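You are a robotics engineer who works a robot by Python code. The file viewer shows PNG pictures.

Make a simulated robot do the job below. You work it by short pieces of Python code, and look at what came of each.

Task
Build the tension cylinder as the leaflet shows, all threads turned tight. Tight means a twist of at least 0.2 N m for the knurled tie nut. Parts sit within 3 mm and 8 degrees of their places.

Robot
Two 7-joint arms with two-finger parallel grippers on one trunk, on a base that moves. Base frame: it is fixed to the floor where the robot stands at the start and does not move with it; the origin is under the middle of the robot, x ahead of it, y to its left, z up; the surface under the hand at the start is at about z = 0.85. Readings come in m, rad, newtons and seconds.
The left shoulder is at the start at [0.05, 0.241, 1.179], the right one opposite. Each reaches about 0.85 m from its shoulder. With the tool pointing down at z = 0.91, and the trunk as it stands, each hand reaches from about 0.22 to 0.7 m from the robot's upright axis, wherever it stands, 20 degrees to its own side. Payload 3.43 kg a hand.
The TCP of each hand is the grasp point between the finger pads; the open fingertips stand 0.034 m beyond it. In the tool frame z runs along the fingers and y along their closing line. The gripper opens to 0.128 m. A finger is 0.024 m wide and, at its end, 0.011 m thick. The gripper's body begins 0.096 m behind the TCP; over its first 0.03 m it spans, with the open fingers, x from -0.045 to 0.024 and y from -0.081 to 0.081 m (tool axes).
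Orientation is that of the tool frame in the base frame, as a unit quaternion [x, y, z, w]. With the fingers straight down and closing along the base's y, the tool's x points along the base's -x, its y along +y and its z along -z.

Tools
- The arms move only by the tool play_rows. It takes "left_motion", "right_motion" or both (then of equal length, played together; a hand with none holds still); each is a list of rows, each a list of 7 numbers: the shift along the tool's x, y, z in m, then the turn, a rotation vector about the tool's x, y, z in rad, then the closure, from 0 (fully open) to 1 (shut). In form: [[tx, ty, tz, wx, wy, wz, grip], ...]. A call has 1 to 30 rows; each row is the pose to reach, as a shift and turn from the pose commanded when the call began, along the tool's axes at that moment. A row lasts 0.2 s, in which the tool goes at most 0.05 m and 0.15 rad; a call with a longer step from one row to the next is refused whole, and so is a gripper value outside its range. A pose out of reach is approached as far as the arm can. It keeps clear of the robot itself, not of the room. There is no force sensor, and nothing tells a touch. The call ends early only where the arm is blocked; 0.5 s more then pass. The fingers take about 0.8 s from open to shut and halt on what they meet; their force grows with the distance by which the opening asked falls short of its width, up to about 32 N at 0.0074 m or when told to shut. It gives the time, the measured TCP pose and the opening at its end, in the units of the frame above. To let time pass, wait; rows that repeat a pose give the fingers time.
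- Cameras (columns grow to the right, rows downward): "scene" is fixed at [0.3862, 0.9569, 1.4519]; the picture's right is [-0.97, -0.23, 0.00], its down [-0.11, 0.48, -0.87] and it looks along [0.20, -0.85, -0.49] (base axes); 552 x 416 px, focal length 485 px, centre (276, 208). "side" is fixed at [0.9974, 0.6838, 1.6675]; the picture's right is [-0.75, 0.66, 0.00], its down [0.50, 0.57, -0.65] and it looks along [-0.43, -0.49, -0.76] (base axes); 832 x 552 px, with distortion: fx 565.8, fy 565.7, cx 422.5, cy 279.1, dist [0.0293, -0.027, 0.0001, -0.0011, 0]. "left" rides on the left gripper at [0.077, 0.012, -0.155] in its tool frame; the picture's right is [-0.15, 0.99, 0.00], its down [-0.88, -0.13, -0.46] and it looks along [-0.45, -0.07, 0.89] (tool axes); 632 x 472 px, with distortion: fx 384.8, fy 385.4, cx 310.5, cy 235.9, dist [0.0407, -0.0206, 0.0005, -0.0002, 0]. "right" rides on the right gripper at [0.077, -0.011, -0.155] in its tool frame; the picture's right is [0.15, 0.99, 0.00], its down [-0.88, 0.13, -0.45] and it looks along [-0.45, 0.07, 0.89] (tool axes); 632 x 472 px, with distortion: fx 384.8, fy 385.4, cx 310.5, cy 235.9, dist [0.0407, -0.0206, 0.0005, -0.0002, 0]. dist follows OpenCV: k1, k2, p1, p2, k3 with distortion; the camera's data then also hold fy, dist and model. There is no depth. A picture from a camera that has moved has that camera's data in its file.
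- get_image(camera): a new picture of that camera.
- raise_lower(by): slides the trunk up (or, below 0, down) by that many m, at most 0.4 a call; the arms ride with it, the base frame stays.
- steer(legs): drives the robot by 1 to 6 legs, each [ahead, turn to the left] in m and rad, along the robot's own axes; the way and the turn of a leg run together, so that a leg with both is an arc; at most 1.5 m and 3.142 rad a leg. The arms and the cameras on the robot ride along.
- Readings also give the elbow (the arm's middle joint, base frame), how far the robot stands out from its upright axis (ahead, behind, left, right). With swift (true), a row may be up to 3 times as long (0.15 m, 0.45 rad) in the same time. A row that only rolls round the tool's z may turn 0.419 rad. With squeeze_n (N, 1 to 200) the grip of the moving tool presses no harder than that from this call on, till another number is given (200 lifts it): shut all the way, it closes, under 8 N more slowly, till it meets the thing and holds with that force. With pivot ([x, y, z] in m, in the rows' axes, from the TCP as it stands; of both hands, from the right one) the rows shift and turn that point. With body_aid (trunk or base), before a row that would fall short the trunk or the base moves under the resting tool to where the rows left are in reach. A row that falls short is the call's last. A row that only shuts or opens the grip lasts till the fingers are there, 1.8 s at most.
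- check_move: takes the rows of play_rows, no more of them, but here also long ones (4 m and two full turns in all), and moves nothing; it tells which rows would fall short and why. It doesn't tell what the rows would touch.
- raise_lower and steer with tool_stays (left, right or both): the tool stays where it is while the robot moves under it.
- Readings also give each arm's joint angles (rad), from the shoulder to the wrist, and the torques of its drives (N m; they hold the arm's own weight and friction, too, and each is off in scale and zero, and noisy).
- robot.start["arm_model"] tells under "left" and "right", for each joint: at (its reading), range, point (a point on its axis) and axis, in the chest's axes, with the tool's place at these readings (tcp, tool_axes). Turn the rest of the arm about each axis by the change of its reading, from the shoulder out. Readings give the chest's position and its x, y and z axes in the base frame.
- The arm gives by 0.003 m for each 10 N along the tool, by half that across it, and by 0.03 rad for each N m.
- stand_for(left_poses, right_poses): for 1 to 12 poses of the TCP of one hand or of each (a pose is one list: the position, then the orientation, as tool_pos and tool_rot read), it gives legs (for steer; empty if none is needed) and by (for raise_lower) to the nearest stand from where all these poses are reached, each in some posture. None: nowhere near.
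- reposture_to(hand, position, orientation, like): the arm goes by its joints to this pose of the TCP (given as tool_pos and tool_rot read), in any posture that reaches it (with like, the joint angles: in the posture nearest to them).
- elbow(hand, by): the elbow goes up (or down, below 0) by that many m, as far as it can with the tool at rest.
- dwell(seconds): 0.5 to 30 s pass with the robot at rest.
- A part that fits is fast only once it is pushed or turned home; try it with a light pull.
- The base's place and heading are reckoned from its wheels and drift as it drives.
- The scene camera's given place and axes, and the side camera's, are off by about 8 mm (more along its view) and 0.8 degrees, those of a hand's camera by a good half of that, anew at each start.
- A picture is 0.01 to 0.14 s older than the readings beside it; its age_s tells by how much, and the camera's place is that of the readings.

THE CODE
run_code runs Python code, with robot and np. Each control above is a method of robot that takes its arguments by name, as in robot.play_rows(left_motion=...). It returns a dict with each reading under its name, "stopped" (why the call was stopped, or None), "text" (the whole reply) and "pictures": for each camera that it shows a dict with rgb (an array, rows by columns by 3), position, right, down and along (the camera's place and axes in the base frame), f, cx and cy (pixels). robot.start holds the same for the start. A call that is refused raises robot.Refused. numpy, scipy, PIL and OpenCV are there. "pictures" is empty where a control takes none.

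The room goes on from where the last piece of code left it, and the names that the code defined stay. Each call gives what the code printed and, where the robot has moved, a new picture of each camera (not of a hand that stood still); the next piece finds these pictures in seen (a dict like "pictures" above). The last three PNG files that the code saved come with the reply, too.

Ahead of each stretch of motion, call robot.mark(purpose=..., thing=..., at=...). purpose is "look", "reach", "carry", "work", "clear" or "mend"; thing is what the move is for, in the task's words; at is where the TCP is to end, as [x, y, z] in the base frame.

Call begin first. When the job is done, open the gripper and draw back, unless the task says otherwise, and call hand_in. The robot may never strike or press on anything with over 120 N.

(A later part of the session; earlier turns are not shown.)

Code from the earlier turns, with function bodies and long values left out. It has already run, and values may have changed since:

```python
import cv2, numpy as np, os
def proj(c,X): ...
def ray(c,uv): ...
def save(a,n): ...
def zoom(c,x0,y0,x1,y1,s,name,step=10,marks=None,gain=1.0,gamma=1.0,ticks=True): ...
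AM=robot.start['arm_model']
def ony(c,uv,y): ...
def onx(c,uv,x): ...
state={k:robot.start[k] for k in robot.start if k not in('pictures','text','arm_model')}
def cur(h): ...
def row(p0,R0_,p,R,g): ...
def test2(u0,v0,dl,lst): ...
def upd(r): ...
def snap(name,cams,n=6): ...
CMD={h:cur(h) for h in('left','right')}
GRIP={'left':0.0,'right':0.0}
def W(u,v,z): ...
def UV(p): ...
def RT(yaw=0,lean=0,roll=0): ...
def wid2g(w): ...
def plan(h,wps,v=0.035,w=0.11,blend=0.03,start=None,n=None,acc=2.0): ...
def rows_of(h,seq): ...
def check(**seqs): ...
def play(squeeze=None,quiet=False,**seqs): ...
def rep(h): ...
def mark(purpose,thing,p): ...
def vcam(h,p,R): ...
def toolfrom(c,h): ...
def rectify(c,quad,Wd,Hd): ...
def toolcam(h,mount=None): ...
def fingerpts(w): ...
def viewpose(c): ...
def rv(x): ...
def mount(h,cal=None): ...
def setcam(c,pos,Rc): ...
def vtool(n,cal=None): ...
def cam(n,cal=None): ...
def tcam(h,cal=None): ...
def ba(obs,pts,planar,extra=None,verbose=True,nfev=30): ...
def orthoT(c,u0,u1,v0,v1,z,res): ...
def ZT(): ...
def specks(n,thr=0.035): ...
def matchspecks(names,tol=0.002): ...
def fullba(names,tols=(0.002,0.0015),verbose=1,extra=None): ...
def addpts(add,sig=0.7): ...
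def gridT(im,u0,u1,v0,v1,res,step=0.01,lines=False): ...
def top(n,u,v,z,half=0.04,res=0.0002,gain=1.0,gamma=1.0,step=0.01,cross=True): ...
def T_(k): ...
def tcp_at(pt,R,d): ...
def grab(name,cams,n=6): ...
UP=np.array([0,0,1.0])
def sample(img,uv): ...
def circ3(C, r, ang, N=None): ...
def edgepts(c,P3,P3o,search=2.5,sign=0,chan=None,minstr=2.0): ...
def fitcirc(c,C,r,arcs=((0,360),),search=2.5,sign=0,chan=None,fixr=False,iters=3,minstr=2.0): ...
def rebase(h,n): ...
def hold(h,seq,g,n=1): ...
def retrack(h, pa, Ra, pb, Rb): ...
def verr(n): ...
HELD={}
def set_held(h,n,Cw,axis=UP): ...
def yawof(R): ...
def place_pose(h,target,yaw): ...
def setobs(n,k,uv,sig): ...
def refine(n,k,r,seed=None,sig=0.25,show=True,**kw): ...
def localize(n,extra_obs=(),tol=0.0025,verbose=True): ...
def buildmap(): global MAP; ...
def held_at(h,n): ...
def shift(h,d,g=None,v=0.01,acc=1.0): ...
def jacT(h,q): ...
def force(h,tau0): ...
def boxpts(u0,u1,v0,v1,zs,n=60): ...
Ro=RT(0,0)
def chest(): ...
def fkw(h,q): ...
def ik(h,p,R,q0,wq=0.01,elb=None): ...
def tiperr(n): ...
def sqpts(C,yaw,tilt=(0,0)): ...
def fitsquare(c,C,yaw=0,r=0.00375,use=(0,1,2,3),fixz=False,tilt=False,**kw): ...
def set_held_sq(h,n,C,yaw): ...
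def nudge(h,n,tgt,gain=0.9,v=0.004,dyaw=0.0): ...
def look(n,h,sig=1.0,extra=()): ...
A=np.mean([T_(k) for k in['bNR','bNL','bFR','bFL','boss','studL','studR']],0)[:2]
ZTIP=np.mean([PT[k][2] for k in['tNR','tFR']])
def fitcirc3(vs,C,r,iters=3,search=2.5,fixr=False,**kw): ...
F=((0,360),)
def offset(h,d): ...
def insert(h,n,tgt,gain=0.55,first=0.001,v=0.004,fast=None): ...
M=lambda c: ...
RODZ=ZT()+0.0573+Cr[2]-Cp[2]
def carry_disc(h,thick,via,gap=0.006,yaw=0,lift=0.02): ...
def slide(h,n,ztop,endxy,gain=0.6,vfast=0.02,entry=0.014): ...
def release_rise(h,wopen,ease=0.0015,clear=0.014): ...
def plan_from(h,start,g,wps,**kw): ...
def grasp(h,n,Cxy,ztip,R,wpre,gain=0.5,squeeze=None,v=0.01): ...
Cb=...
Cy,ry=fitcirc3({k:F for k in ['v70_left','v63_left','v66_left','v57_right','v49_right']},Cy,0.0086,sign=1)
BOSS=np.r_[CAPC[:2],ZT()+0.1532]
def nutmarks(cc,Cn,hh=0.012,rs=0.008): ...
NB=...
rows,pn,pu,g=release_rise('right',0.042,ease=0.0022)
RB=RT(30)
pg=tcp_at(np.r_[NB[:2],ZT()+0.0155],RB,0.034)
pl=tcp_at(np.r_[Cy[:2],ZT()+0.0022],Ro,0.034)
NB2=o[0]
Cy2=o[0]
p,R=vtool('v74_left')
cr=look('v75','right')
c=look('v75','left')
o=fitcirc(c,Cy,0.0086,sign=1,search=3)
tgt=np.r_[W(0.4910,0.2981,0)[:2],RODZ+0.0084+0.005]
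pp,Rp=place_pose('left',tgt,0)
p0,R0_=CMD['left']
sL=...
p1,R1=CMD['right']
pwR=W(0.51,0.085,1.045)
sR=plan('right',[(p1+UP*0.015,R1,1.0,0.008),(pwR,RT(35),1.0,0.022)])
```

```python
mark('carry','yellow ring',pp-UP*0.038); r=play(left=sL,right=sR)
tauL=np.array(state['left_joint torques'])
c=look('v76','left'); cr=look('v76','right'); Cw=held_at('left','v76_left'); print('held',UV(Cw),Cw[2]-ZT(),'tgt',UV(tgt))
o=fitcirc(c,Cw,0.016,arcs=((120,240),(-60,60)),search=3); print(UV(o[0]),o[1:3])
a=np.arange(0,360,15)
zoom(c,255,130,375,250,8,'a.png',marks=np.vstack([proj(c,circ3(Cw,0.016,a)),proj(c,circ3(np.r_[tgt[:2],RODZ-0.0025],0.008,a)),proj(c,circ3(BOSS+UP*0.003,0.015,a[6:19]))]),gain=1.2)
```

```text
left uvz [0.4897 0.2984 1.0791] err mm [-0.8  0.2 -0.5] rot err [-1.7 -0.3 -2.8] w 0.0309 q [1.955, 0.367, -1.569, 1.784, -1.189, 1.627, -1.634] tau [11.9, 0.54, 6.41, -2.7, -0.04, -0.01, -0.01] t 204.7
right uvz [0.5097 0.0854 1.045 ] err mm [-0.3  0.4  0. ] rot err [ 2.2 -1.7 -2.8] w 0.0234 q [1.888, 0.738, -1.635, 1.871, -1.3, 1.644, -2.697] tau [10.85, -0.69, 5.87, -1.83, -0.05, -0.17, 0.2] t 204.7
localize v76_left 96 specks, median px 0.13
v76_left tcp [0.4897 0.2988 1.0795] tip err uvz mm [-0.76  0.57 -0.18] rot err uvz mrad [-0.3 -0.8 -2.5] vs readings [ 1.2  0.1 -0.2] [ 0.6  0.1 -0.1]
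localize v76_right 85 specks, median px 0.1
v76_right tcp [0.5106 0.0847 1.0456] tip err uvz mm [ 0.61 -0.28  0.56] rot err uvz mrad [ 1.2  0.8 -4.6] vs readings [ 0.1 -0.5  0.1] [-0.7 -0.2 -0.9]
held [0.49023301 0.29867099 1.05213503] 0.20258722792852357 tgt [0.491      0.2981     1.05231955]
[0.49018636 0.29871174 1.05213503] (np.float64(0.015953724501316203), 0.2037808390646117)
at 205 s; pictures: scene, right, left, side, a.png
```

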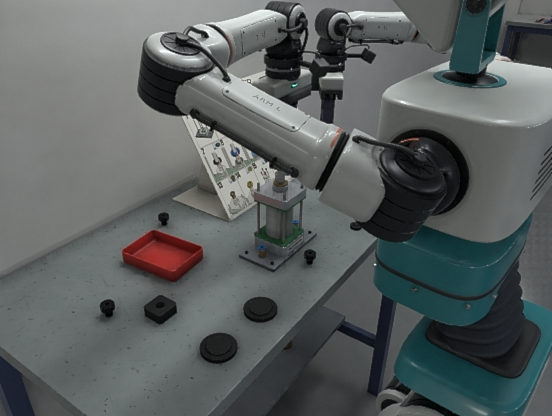

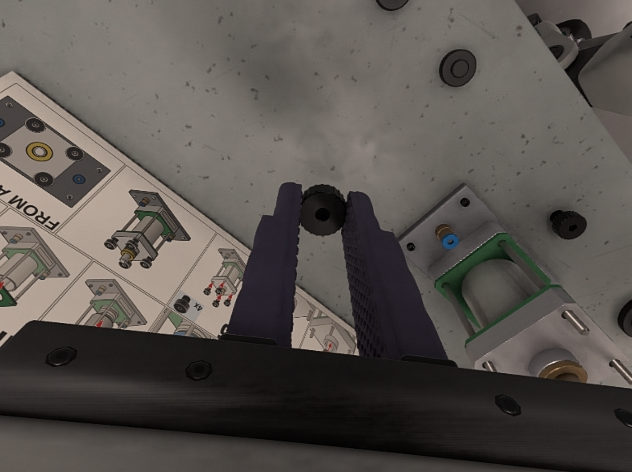

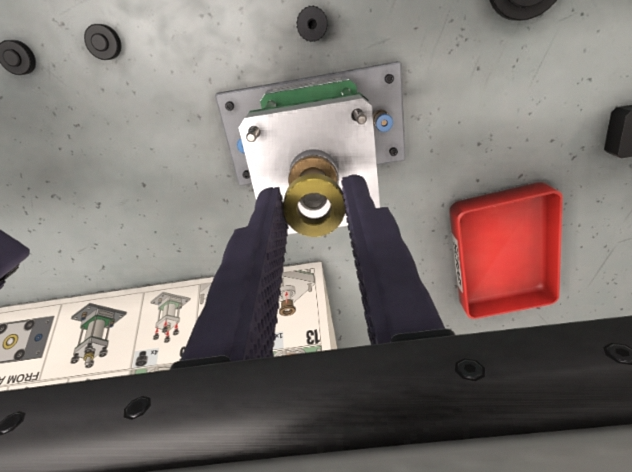

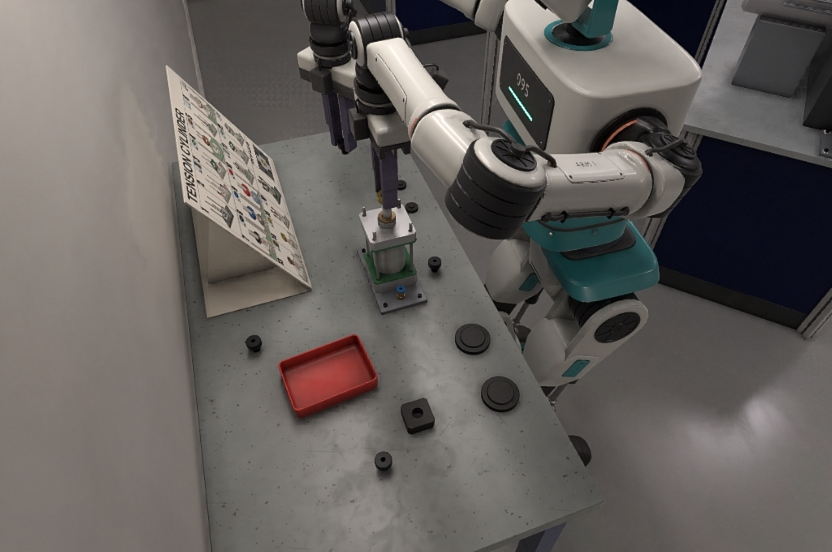

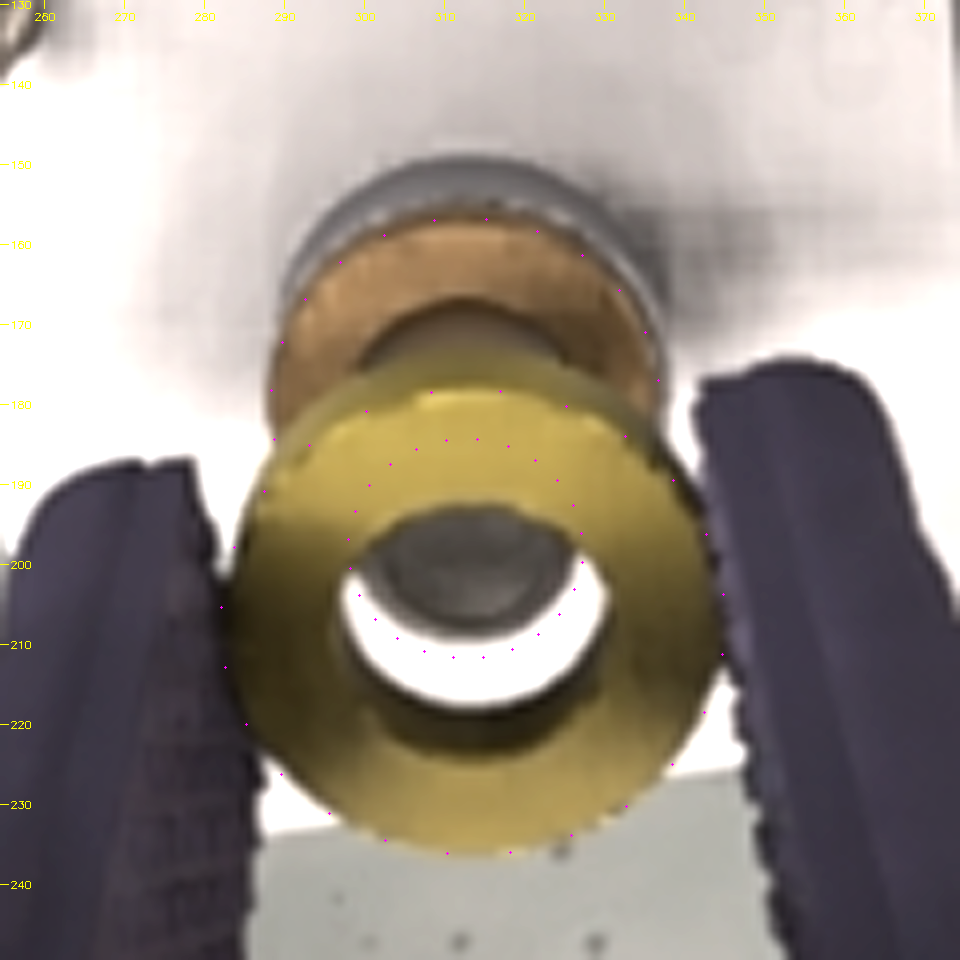

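```python
cr=cam('v76_right')
zoom(cr,515,335,605,395,10,'b.png',marks=np.vstack([proj(cr,circ3(BOSS+UP*0.003,0.015,a)),proj(cr,circ3(BOSS,0.016,a))]),gain=1.6)
ROD=W(0.4899,0.2983,RODZ)
s=slide('left','v76_left',ZT()+0.1646-0.004,W(0.4908,0.2980,0)[:2],vfast=0.008,entry=0.012)
mark('carry','yellow ring',s[-1][0]); r=play(left=s)
c=look('v77','left'); Cw=held_at('left','v77_left'); print('held',UV(Cw),Cw[2]-ZT(),force('left',tauL))
zoom(c,255,150,375,270,8,'a.png',marks=np.vstack([proj(c,circ3(Cw,0.016,a)),proj(c,circ3(BOSS-UP*0.012,0.016,a[6:19]))]),gain=1.2)
```

```text
left uvz [0.4905 0.2975 1.0417] err mm [-0.7 -0.3  4. ] rot err [-1.7 -0.3 -2.8] w 0.0309 q [1.892, 0.37, -1.611, 1.82, -1.262, 1.569, -1.616] tau [7.78, -0.28, 2.95, -1.17, -0.19, -0.45, 0.06] t 206.8
localize v77_left 89 specks, median px 0.13
v77_left tcp [0.4913 0.2981 1.0431] tip err uvz mm [0.22 0.31 5.47] rot err uvz mrad [-0.2 -2.9 -2.7] vs readings [1.4 0.6 0.7] [ 0.9 -1.4  0.4]
held [0.4919092  0.29788866 1.01580802] 0.16626021500537658 [ -0.3  -0.7 -12.2]
at 207 s; pictures: scene, left, side, b.png, a.png
```

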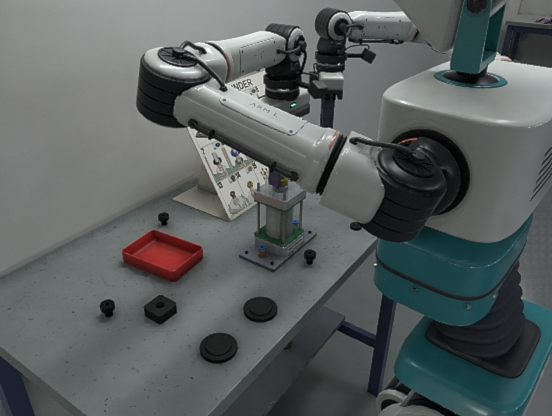

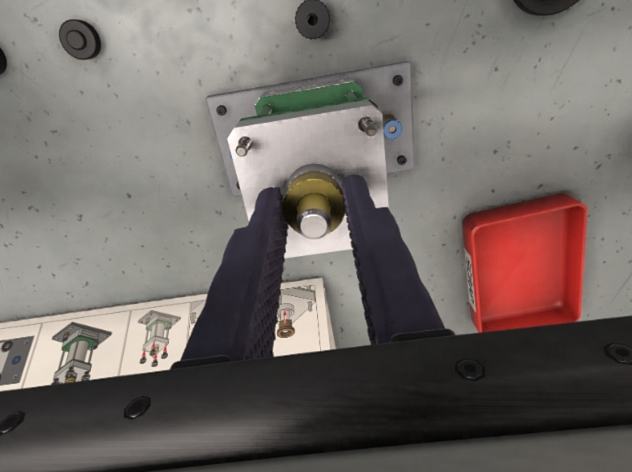

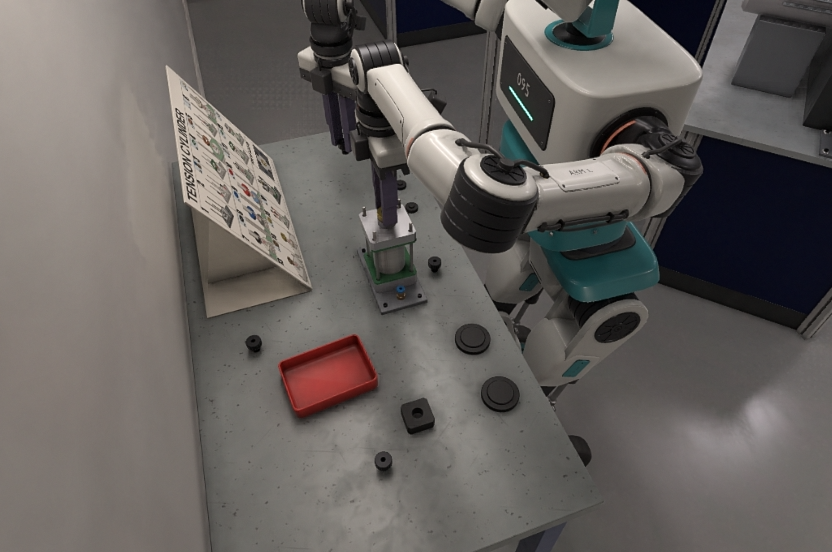

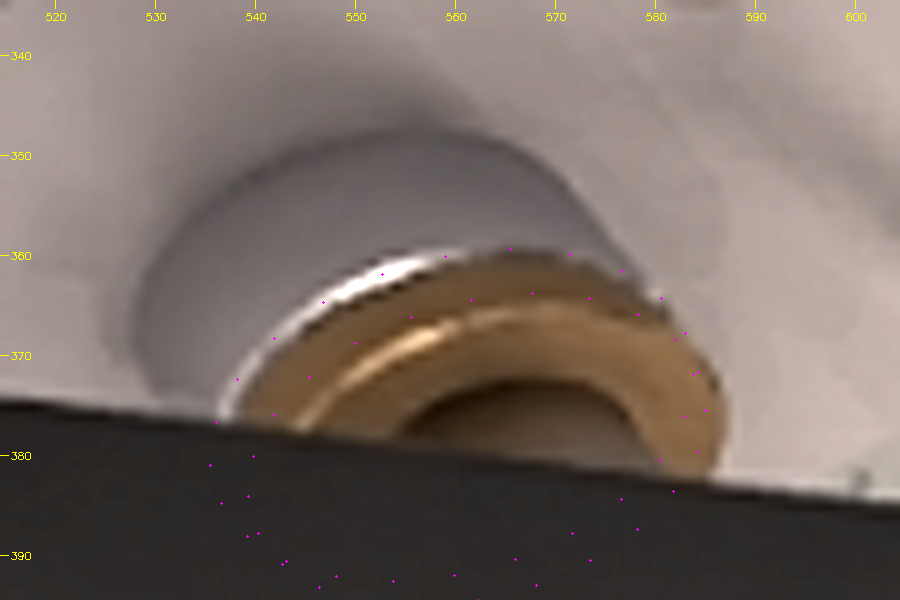

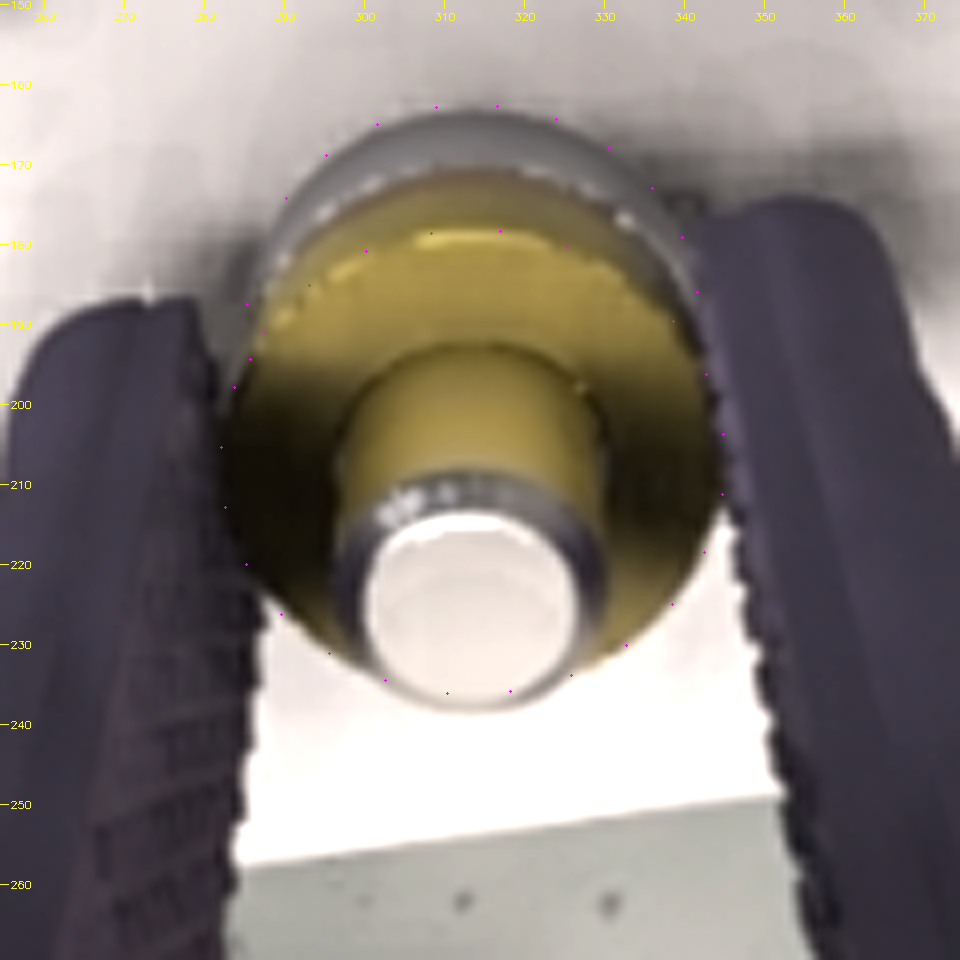

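```python
def prof(cc,C,r,ang,zs,chan=None):
    P=np.array([circ3(C+UP*z,r,np.array(ang)) for z in zs]); U=proj(cc,P.reshape(-1,3)).reshape(len(zs),-1,2).astype(np.float32)
    im=cc['rgb'].astype(np.float32)
    return cv2.remap(im,U[...,0],U[...,1],cv2.INTER_CUBIC)
def facing(cc,C):
    best=max(range(0,360,5),key=lambda a_:(circ3(C,0.01,np.array([a_]))[0]-C)@(cc['position']-C)); return best
ims=[]
zs=np.linspace(0.004,-0.016,201)
for k,C in [('v57_right',Cb),('v47_right',Cb),('v51_right',Cb),('v76_right',np.r_[BOSS[:2],BOSS[2]+0.004])]:
    cc=cam(k); a0=facing(cc,C); im=prof(cc,C,0.015,np.linspace(a0-60,a0+60,120),zs)
    im=np.clip(im/np.percentile(im,97)*255,0,255).astype(np.uint8); im=cv2.resize(im,None,fx=2.5,fy=3)
    for z in range(-16,5,2):
        y=int((4-z)*30); cv2.line(im,(0,y),(12,y),(0,255,255),1); cv2.putText(im,str(z),(14,y+4),0,0.4,(0,255,255),1)
    ims.append(im)
save(np.hstack(ims),'a.png')
_=fitcirc3({'v76_left':((130,230),),'v76_right':((facing(cam('v76_right'),BOSS)-50,facing(cam('v76_right'),BOSS)+50),)},BOSS+UP*0.004,0.0086,sign=1,fixr=True)
```

```text
circle [0.4908 0.2979 1.0075] h 0.1579 r 8.6 e 0.14
at 207 s; pictures: a.png
```

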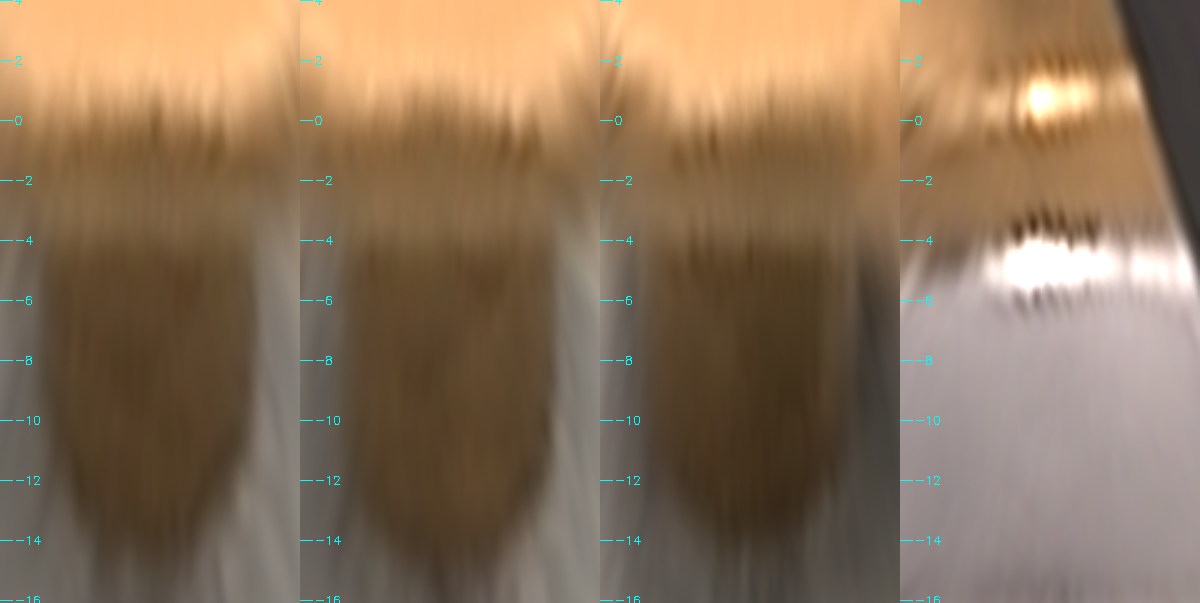

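```python
ND,_=fitcirc3({k:F for k in ['v29_left','v71_left','v24_left','v37_left']},np.r_[W(*T_('nutD'))[:2],ZT()+0.026],0.0036,sign=1,minstr=1.0)
NC,_=fitcirc3({k:F for k in ['v13_left','v12_left','v71_right','v66_left']},np.r_[W(*T_('nutC'))[:2],ZT()+0.026],0.0036,sign=1,minstr=1.0)
NA,_=fitcirc3({k:F for k in ['v21_left','v4_right','v73_right','v77_left','v26_right','v76_right']},np.r_[W(*T_('nutA'))[:2],ZT()+0.026],0.0036,sign=1,minstr=1.0)
for lean in [0,3,6]:
    pg=tcp_at(np.r_[NC[:2],ZT()+0.0155],RT(0,lean),0.034)
    Rl=RT(0,lean)@rv([0,0,np.radians(-270)])
    seq=[(CMD['left'][0]+UP*0.05,Ro,0.6),(W(0.55,0.5,1.05),RT(90),0.6),(W(0.6,0.5,1.03),RT(180),0.6),(W(0.68,0.45,1.0),RT(260),0.6),(pg+UP*0.04,Rl,0.6),(pg,Rl,0.6)]
    print(lean,check(left=seq))
for rows_ in [[[0,0,0,0,0,0.4,1]],[[0,0,0.001,0,0,0.4,1]],[[0,0,0.0002,0,0,0.4,1]]]:
    try: print(robot.check_move(right_motion=rows_)['text'][:300])
    except Exception as e: print('ref',e)
```

```text
circle [0.6137 0.6552 0.8758] h 0.0262 r 3.21 e 0.15
circle [0.7601 0.3809 0.8754] h 0.0258 r 3.26 e 0.28
circle [0.406  0.3109 0.8756] h 0.026 r 3.77 e 0.2
0 left hand would fall short: row 3, 4, 5, 6 (row 3: joint 7 at its end (1 is at the shoulder); short by 0.026 m and 2.269 rad; another posture of the arm reaches the last pose; with body_aid the robot looks for a place from which the rows are in reach)
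3 left hand would fall short: row 3, 4, 5, 6 (row 3: joint 7 at its end (1 is at the shoulder); short by 0.026 m and 2.269 rad; another posture of the arm reaches the last pose; with body_aid the robot looks for a place from which the rows are in reach)
6 left hand would fall short: row 3, 4, 5, 6 (row 3: joint 7 at its end (1 is at the shoulder); short by 0.026 m and 2.269 rad; another posture of the arm reaches the last pose; with body_aid the robot looks for a place from which the rows are in reach)
every row is in reach
every row is in reach
every row is in reach
at 207 s; pictures: scene, side
```

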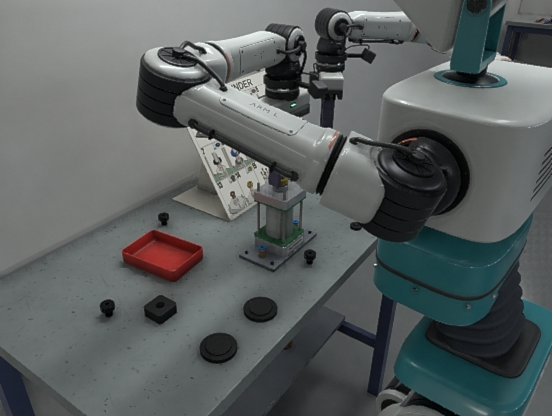

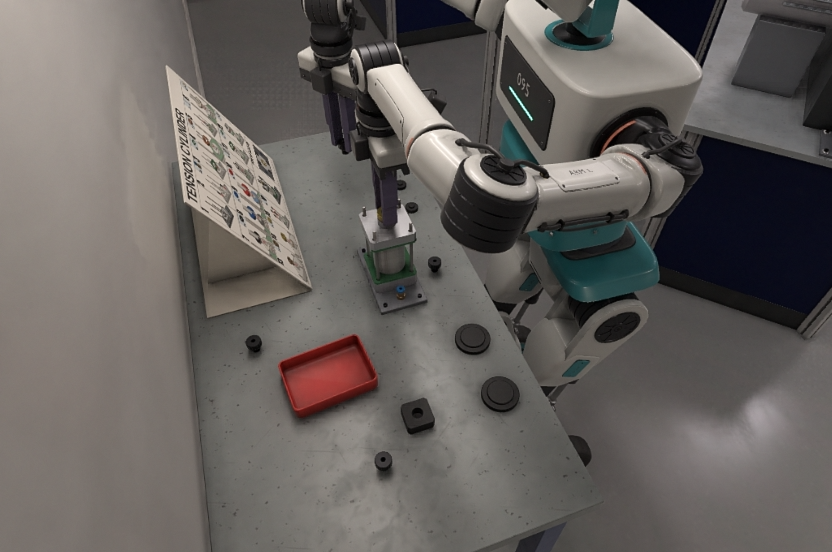

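```python
def rows_of(h,seq):
    p0,R0_=CMD[h]; out=[]; prev=np.zeros(3)
    for p,R,g in seq:
        r_=np.array(row(p0,R0_,p,R,np.clip(g,0,1)),float); w=r_[3:6].copy(); n=np.linalg.norm(w)
        if n>1e-6:
            w=min([w/n*(n+2*np.pi*k) for k in (-1,0,1)],key=lambda x:np.linalg.norm(x-prev))
        prev=w; r_[3:6]=w; r_[np.abs(r_)<1e-9]=0; out.append([float(x) for x in r_])
    return out
for lean in [0,3,6]:
    pg=tcp_at(np.r_[NC[:2],ZT()+0.0155],RT(0,lean),0.034)
    Rl=RT(0,lean)@rv([0,0,np.radians(-270)])
    seq=[(CMD['left'][0]+UP*0.05,Ro,0.6),(W(0.55,0.5,1.05),RT(90),0.6),(W(0.6,0.5,1.03),RT(170),0.6),(W(0.6,0.5,1.03),RT(200),0.6),(W(0.68,0.45,1.0),RT(260),0.6),(pg+UP*0.04,Rl,0.6),(pg,Rl,0.6)]
    print(lean,check(left=seq))
print({k:v for k,v in state.items() if 'stand' in k or 'chest' in k or 'base' in k})
print(AM['left']['range'],AM['right']['range'])
```

```text
0 every row is in reach
3 every row is in reach
6 every row is in reach
{'stands out': [0.484, 0.28, 0.388, 0.495], 'chest position': [0.2015, 0.2342, 1.1794], 'chest axes': [[0.8975, -0.4411, 0.0009], [0.4411, 0.8975, -0.0001], [-0.0008, 0.0005, 1.0]]}
[[-1.15192, 2.96706], [-0.40143, 2.56563], [-2.56563, 2.56563], [0.03491, 2.51327], [-2.86234, 2.86234], [-2.00713, 2.00713], [-3.00197, 3.00197]] [[-1.15192, 2.96706], [-0.40143, 2.56563], [-2.56563, 2.56563], [0.03491, 2.51327], [-2.86234, 2.86234], [-2.00713, 2.00713], [-3.00197, 3.00197]]
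at 207 s; pictures: scene, side
```

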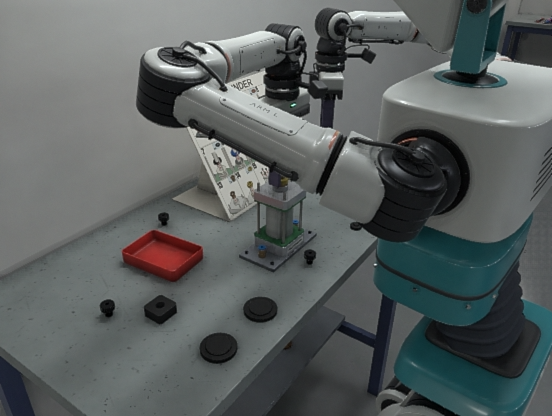

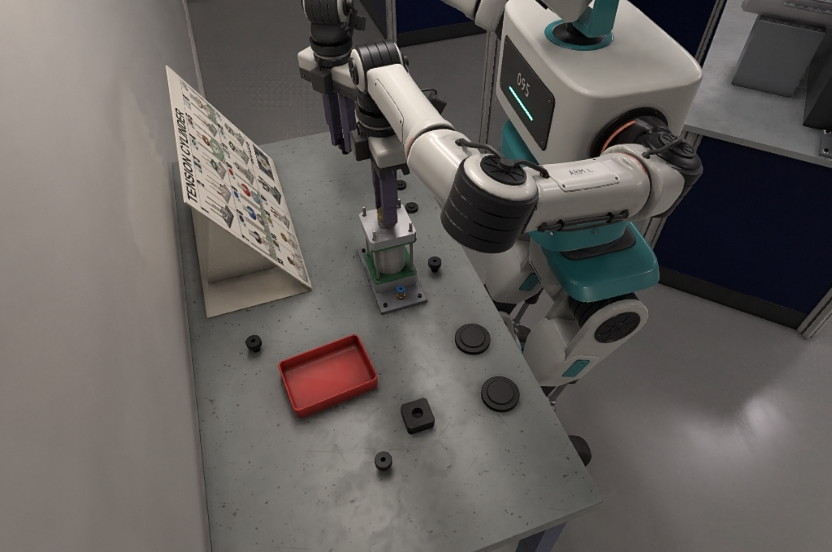

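```python
TR={'FR':W(A[0]+0.032,A[1]-0.032,ZTIP),'FL':W(A[0]+0.032,A[1]+0.032,ZTIP),'NR':W(A[0]-0.032,A[1]-0.032,ZTIP),'NL':W(A[0]-0.032,A[1]+0.032,ZTIP)}
for nm,ks in [('FR',['v70_left','v63_left','v62_left','v69_left']),('FL',['v70_left','v63_left','v62_left','v69_left']),('NR',['v70_left','v63_left','v71_right','v73_right','v77_left']),('NL',['v71_right','v72_right','v76_left'])]:
    ds=[]
    for k in ks:
        try:
            o=fitcirc(cam(k),TR[nm],0.0018,search=1.5,sign=-1); ds.append(UV(o[0]-TR[nm])[:2]*1000)
        except Exception as e: print(k,e)
    print(nm,np.round(ds,2).tolist())
NH=0.026
rows,pn,pu,g=release_rise('left',0.046,ease=0.005)
RD=RT(120); pgD=tcp_at(np.r_[ND[:2],ZT()+0.0155],RD,0.034); g2=wid2g(0.042)
sL=plan_from('left',(pn,CMD['left'][1]),g,[(pu,Ro,g,0.025),(W(0.54,0.45,pu[2]),RT(35),g2,0.04),(np.r_[pgD[:2],0.99],RT(100),g2,0.04),(pgD+UP*0.03,RD,g2,0.03),(pgD,RD,g2,0.012)],w=0.135)
tgt=TR['FR']+UP*(NH+0.004); pp,Rp=place_pose('right',tgt,58); p1,R1=CMD['right']
sR=plan('right',[(pp+UP*0.018+W(0,-0.06,0),RT(50),1.0,0.025),(pp+UP*0.014,Rp,1.0,0.02),(pp,Rp,1.0,0.007)])
sR=[(p1,R1,1.0)]*5+sR
for i in range(max(len(sL),len(sR))): print(i,UV(sL[min(i,len(sL)-1)][0]).round(3),round(yawof(sL[min(i,len(sL)-1)][1])),UV(sR[min(i,len(sR)-1)][0]).round(3))
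print(check(left=sL+[sL[-1]]*(len(sR)-len(sL)),right=sR+[sR[-1]]*(len(sL)-len(sR))))
```

```text
FR [[0.13, -0.08], [0.08, -0.2], [0.23, -0.2], [-0.09, -0.03]]
FL [[0.05, -0.09], [0.12, -0.15], [-0.09, -0.19], [-0.17, -0.15]]
NR [[-0.08, 0.16], [0.0, 0.04], [0.0, 0.09], [-0.03, 0.15], [-0.08, 0.17]]
NL [[0.16, -0.01], [0.0, 0.2], [0.01, -0.01]]
0 [0.491 0.298 1.049] 0 [0.51  0.085 1.045]
1 [0.491 0.298 1.067] 0 [0.51  0.085 1.045]
2 [0.495 0.31  1.083] 3 [0.51  0.085 1.045]
3 [0.504 0.338 1.087] 9 [0.51  0.085 1.045]
4 [0.515 0.371 1.087] 17 [0.51  0.085 1.045]
5 [0.525 0.404 1.087] 25 [0.511 0.09  1.047]
6 [0.536 0.437 1.086] 32 [0.512 0.106 1.051]
7 [0.545 0.465 1.079] 40 [0.515 0.128 1.058]
8 [0.554 0.489 1.068] 48 [0.517 0.15  1.064]
9 [0.563 0.514 1.057] 55 [0.52  0.172 1.071]
10 [0.572 0.538 1.045] 63 [0.522 0.194 1.077]
11 [0.58  0.562 1.034] 70 [0.523 0.215 1.08 ]
12 [0.589 0.586 1.023] 78 [0.523 0.234 1.08 ]
13 [0.598 0.61  1.011] 86 [0.523 0.252 1.078]
14 [0.606 0.634 1.   ] 93 [0.523 0.264 1.075]
15 [0.612 0.65  0.984] 101 [0.523 0.267 1.07 ]
16 [0.614 0.655 0.963] 109 [0.523 0.267 1.065]
17 [0.614 0.655 0.941] -244 [0.523 0.267 1.064]
18 [0.614 0.655 0.923] -240 [0.523 0.267 1.064]
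19 [0.614 0.655 0.911] -240 [0.523 0.267 1.064]
20 [0.614 0.655 0.902] -240 [0.523 0.267 1.064]
21 [0.614 0.655 0.899] -240 [0.523 0.267 1.064]
every row is in reach
at 207 s; pictures: scene, side
```

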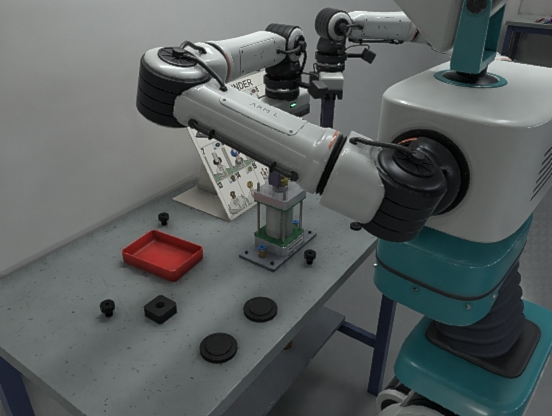

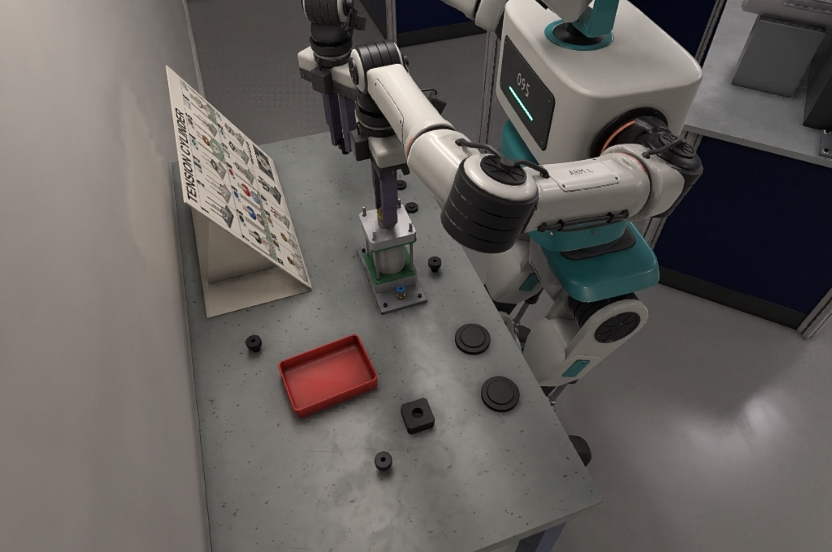

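```python
mark('clear','yellow ring',pn); play(left=rows,quiet=True)
mark('carry','knurled tie nut',pp); r=play(left=sL,right=sR)
tauR=np.array(state['right_joint torques'])
cr=look('v78','right'); c=look('v78','left'); Cw=held_at('right','v78_right'); print('held-tip',UV(Cw-TR['FR'])*1000)
o=fitcirc(cr,Cw,0.0036,sign=1,minstr=1.0,search=3); print(UV(o[0]-TR['FR'])*1000,o[1:3])
o=fitcirc(c,ND,0.0036,sign=1,minstr=1.0,search=3); print(UV(o[0]),o[1:3]); ND2=o[0]
p,R=vtool('v78_left'); print('nutD in tool',(R.T@(ND2-p)*1000).round(2))
zoom(cr,240,110,440,300,5,'a.png',marks=np.vstack([proj(cr,circ3(Cw,0.0125,a)),proj(cr,sqpts(W(*A,ZTIP),0))]),gain=1.8,gamma=0.8)
```

```text
left uvz [0.6148 0.6566 0.9004] err mm [1.1 1.4 1.4] rot err [ 4.3 -1.1 -2.8] w 0.0427 q [1.71, 1.108, -1.906, 1.56, -1.51, 1.365, -0.531] tau [11.08, -1.35, 7.01, -1.02, -0.05, -0.01, -0.04] t 212.4
right uvz [0.522  0.2685 1.0629] err mm [-1.3  1.2 -0.7] rot err [ 2.8 -0.6 -4.1] w 0.0234 q [1.878, 0.182, -1.569, 1.548, -1.274, 1.635, -2.855] tau [12.36, 0.88, 5.89, -2.17, -0.04, -0.13, 0.19] t 212.4
localize v78_right 80 specks, median px 0.09
v78_right tcp [0.5235 0.2677 1.0634] tip err uvz mm [ 0.22  0.54 -0.23] rot err uvz mrad [ 2.1 -1.4 -6. ] vs readings [ 0.5 -0.5 -0.1] [-0.7 -1.3 -0.2]
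localize v78_left 12 specks, median px 0.27
v78_left tcp [0.6139 0.6558 0.8995] tip err uvz mm [0.21 0.75 0.46] rot err uvz mrad [ 4.6 -0.4 -2. ] vs readings [ 0.2 -0.7 -0.8] [ 0.1 -0.9 -0.6]
held-tip [ 0.20681468  0.53161586 29.77247011]
[ 0.24554413  0.58377307 29.77247011] (np.float64(0.0038397055779974165), 0.1416572434731431)
[0.61417412 0.6550171  0.87576208] (np.float64(0.0035611504635515525), 0.24078675323900806)
nutD in tool [ 0.87  0.21 23.74]
at 212 s; pictures: scene, right, left, side, a.png
```

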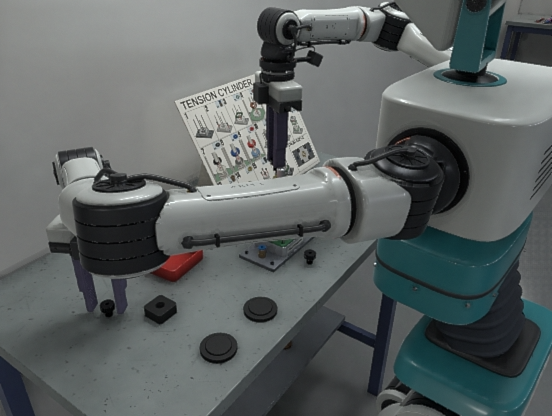

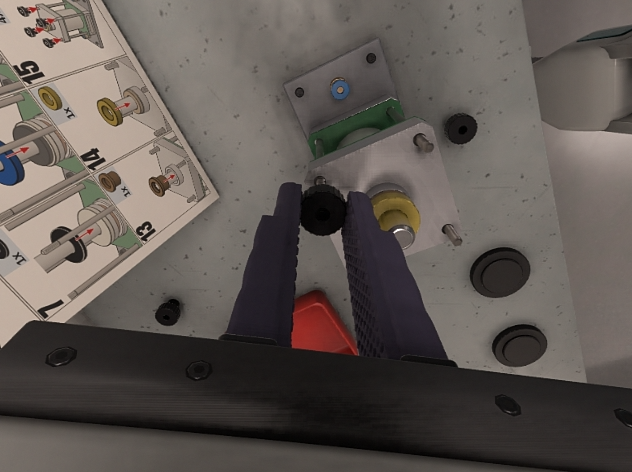

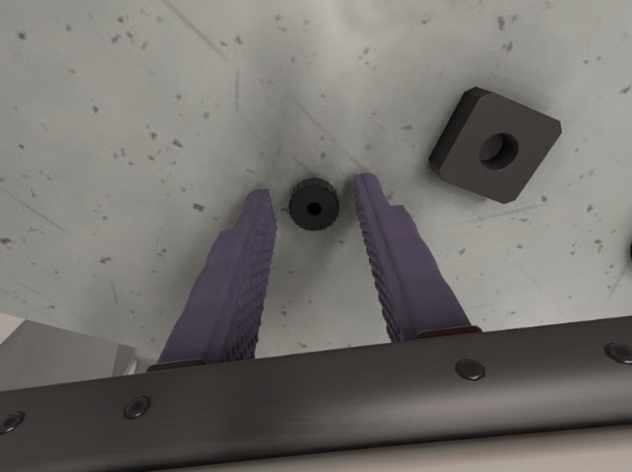

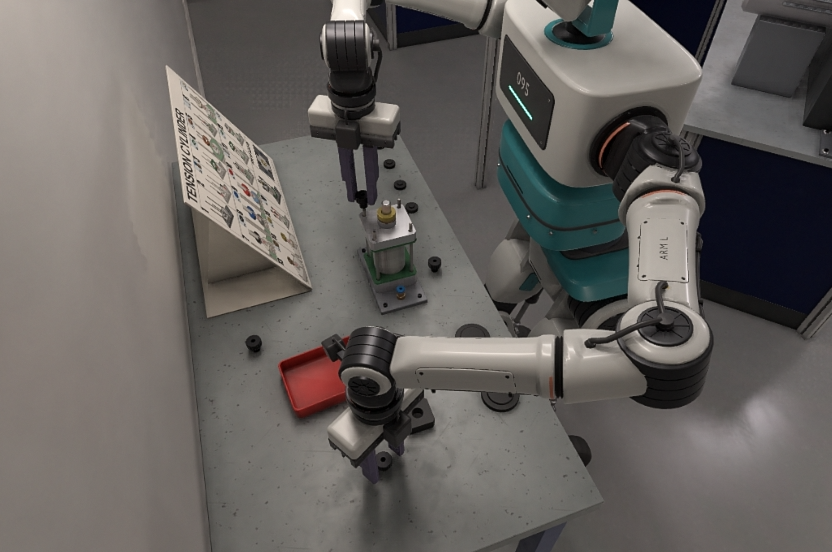

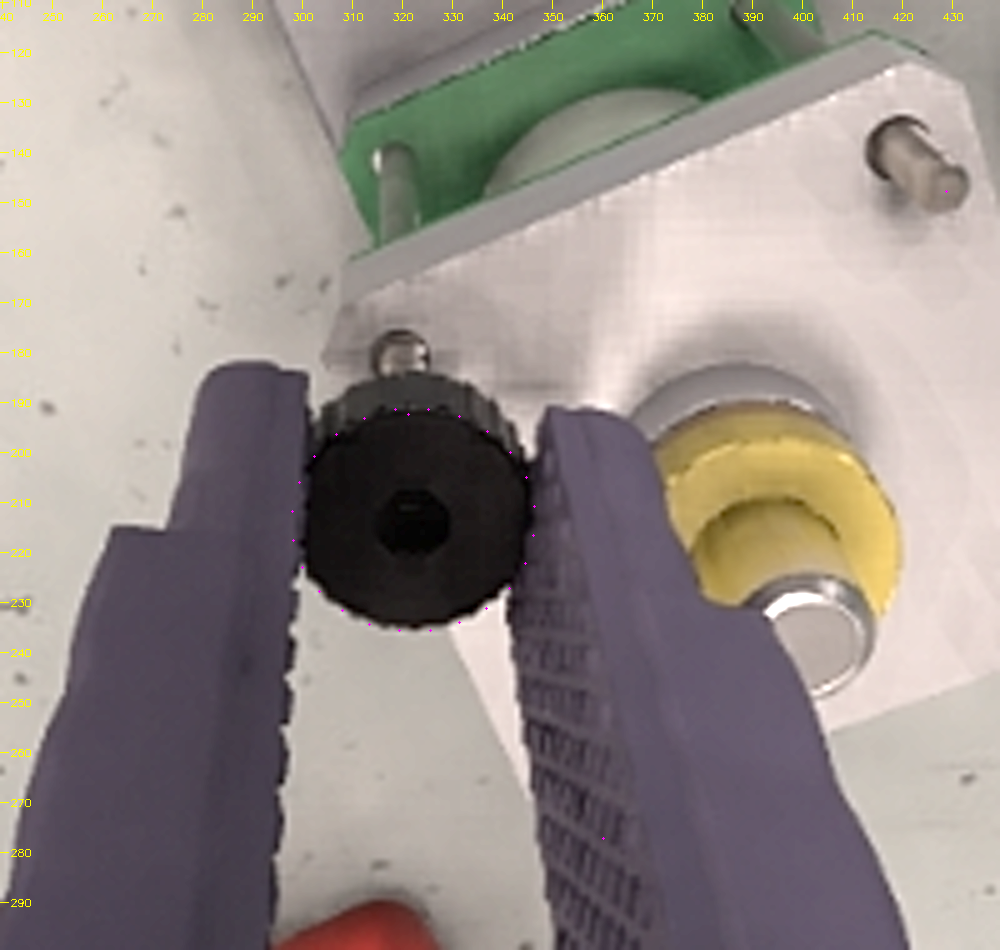

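```python
cr=cam('v78_right'); p,R=vtool('v78_right'); o_=R.T@(cr['position']-p)
for px in [(301,184),(280,186),(273,214),(262,215),(254,246),(243,280),(347,192),(368,198),(380,229),(393,232),(403,250),(420,298)]:
    d=R.T@np.ravel(ray(cr,np.array(px,float))); q=o_+d*(0.011-o_[0])/d[0]; print(px,(q*1000).round(1))
p0,R0_=CMD['right']; e=Cw-TR['FR']; d=-np.r_[e[:2],0]*0.5
sR=plan('right',[(p0+d-UP*0.001,R0_,None,0.001),(p0+d-UP*0.0095,R0_,None,0.002)],acc=1.0)
p1,R1=CMD['left']; pn=p1+R1@np.array([0.0004,0,0])
sL=[(pn,R1,GRIP['left'])]+[(pn,R1,1.0)]*(len(sR)-1)
mark('carry','knurled tie nut',sR[-1][0]); r=play(left=sL,right=sR)
cr=look('v79','right'); c=look('v79','left'); Cw=held_at('right','v79_right'); print('held-tip',UV(Cw-TR['FR'])*1000,force('right',tauR))
o=fitcirc(cr,Cw,0.0036,sign=1,minstr=1.0,search=3); print(UV(o[0]-TR['FR'])*1000,o[1:3])
o=fitcirc(c,ND,0.0036,sign=1,minstr=1.0,search=3); print(UV(o[0]),o[1:3]); set_held('left','v79_left',o[0]); print(HELD['left']['pt']*1000)
```

```text
(301, 184) [ 11.  -12.6  35.5]
(280, 186) [ 11.  -23.1  28.2]
(273, 214) [ 11.  -23.4  -6.6]
(262, 215) [ 11.  -27.8  -9.1]
(254, 246) [ 11.  -27.5 -35.9]
(243, 280) [ 11.  -27.9 -57.7]
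(347, 192) [11.  11.8 33.2]
(368, 198) [11.  22.4 28.7]
(380, 229) [11.  23.  -7.1]
(393, 232) [11.  28.5 -8.3]
(403, 250) [ 11.   29.6 -23.7]
(420, 298) [ 11.   28.4 -55.3]
left uvz [0.614  0.6546 0.8981] err mm [ 0.1 -0.2 -0.9] rot err [ 4.6 -3.9 -2.8] w 0.0236 q [1.71, 1.107, -1.904, 1.564, -1.51, 1.365, -0.525] tau [11.33, -1.73, 7.05, -1.03, 0.06, 0.03, 0.01] t 213.9
right uvz [0.5232 0.2673 1.0554] err mm [0.  0.4 1.3] rot err [ 1.5 -3.1 -4.1] w 0.0234 q [1.864, 0.187, -1.578, 1.562, -1.286, 1.623, -2.85] tau [12.42, 1.2, 5.79, -1.73, -0.07, -0.2, 0.25] t 213.9
localize v79_right 81 specks, median px 0.09
v79_right tcp [0.5229 0.2666 1.0551] tip err uvz mm [-0.27 -0.27  1.03] rot err uvz mrad [ 2.1 -1.6 -5.9] vs readings [-1.2 -0.1 -0.3] [-0.4  0.5 -0.3]
localize v79_left 12 specks, median px 0.27
v79_left tcp [0.6136 0.6543 0.8996] tip err uvz mm [-0.28 -0.33  0.54] rot err uvz mrad [ 5.2 -1.5 -2.3] vs readings [-0.2 -0.   1. ] [ 0.4  0.3 -0.2]
held-tip [-0.38281188 -0.5499237  21.53327334] [-0.6 -0.7  0.2]
[-0.33849321 -0.54709753 21.53327334] (np.float64(0.0038485769399357523), 0.16220838759836403)
[0.61339846 0.65478841 0.87576208] (np.float64(0.0036700066761532675), 0.1674234429781587)
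[-0.40639473  0.02774436 23.83117198]
at 214 s; pictures: scene, right, left, side
```

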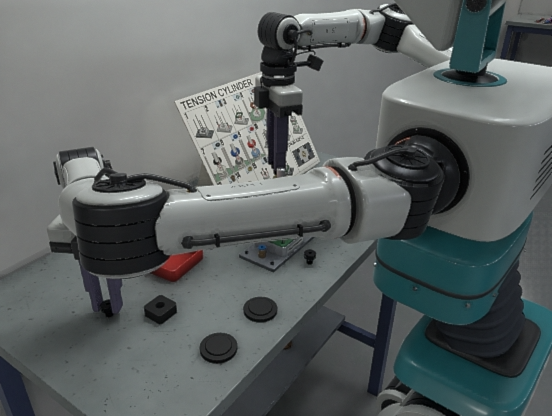

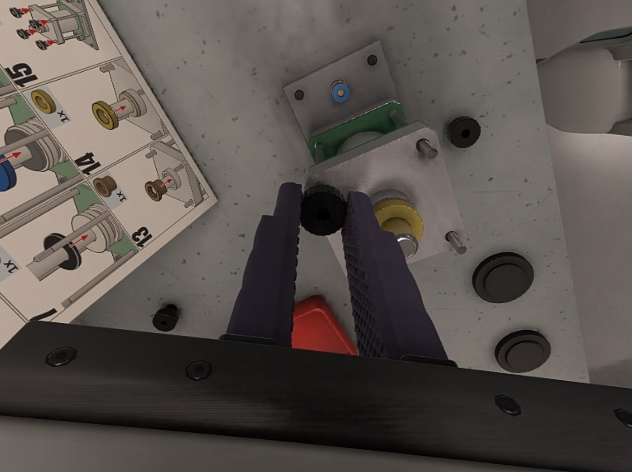

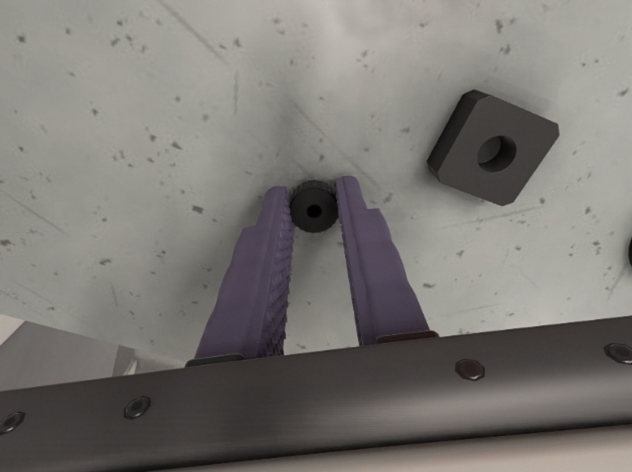

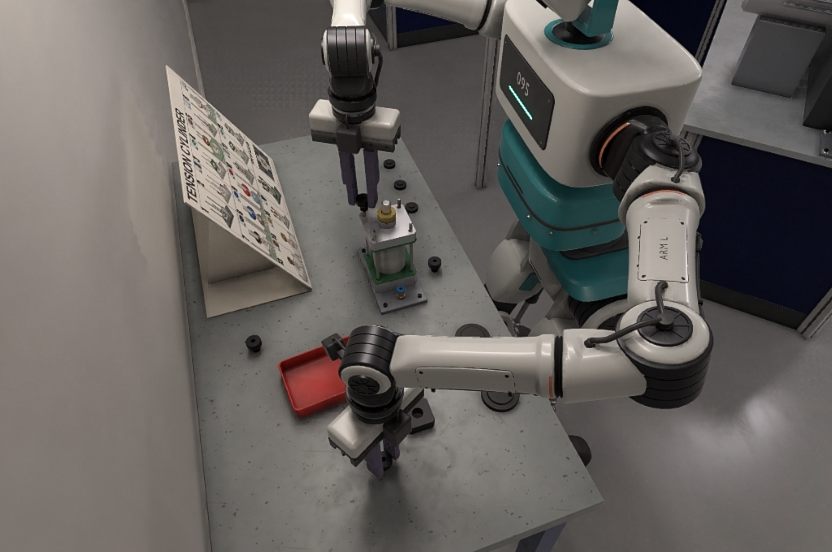

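```python
p0,R0_=CMD['right']
sR=plan('right',[(p0+W(0.0001,0.0002,-0.005),R0_,None,0.0017)],acc=1.0)
mark('carry','knurled tie nut',sR[-1][0]); r=play(right=sR)
cr=look('v80','right'); Cw=held_at('right','v80_right'); print('held-tip',UV(Cw-TR['FR'])*1000,force('right',tauR))
o=fitcirc(cr,Cw,0.0036,sign=1,minstr=1.0,search=3); print(UV(o[0]-TR['FR'])*1000,o[1:3])
```

```text
right uvz [0.5241 0.267  1.0493] err mm [ 0.8 -0.1  0.2] rot err [0.3 0.7 2.2] w 0.0234 q [1.854, 0.188, -1.583, 1.569, -1.297, 1.614, -2.855] tau [12.32, 1.11, 6.06, -1.89, -0.1, -0.15, 0.13] t 215.1
localize v80_right 86 specks, median px 0.1
v80_right tcp [0.5232 0.2667 1.0489] tip err uvz mm [-0.11 -0.49 -0.22] rot err uvz mrad [ 0.9 -0.9  1.9] vs readings [-0.4 -0.   0.3] [ 0.9 -1.2 -0.3]
held-tip [-0.11555749 -0.56543852 15.2811384 ] [-0.4 -0.3  0.3]
[-0.04868002 -0.54278041 15.2811384 ] (np.float64(0.003897150192310932), 0.13870799736109818)
at 215 s; pictures: scene, right, side
```

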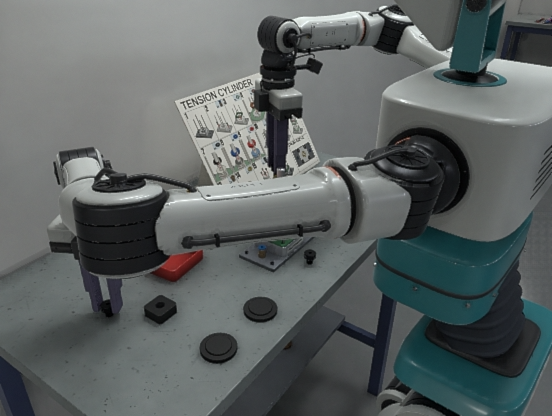

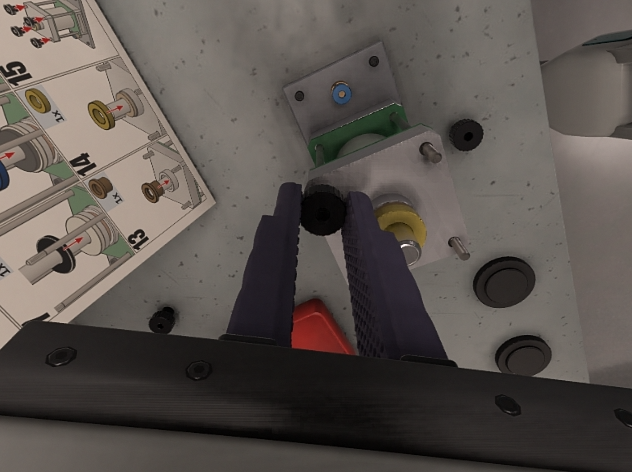

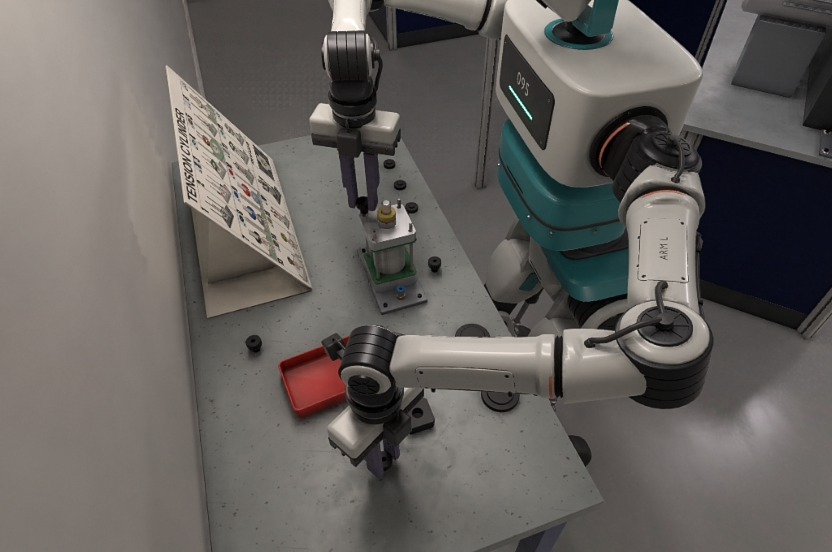

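```python
p0,R0_=CMD['right']
sR=plan('right',[(p0+W(0.0,0.0002,-0.006),R0_,None,0.0017)],acc=1.0)
mark('carry','knurled tie nut',sR[-1][0]); r=play(right=sR)
cr=look('v81','right'); Cw=held_at('right','v81_right'); print('held-tip',UV(Cw-TR['FR'])*1000,force('right',tauR))
o=fitcirc(cr,Cw,0.0036,sign=1,minstr=1.0,search=3); print(UV(o[0]-TR['FR'])*1000,o[1:3])
grab('v81',['side']); zoom(cam('v81_side'),340,180,430,260,10,'a.png',gain=1.5)
```

```text
right uvz [0.5231 0.2675 1.0439] err mm [-0.3  0.1  0.8] rot err [0.3 0.7 2.2] w 0.0234 q [1.847, 0.187, -1.588, 1.569, -1.302, 1.607, -2.855] tau [11.37, 1.46, 5.62, -1.64, -0.37, -0.25, 0.25] t 216.2
localize v81_right 83 specks, median px 0.09
v81_right tcp [0.5232 0.2671 1.0447] tip err uvz mm [-0.13 -0.22  1.59] rot err uvz mrad [0.9 0.5 2.9] vs readings [-0.9  0.   1. ] [0.6 0.3 0.8]
held-tip [-0.13193101 -0.09631548 11.09361431] [ 0.1 -0.6 -1.8]
[-0.16893649 -0.0733002  11.09361431] (np.float64(0.0038505122144857186), 0.20390838047312515)
at 216 s; pictures: scene, right, side, a.png
```

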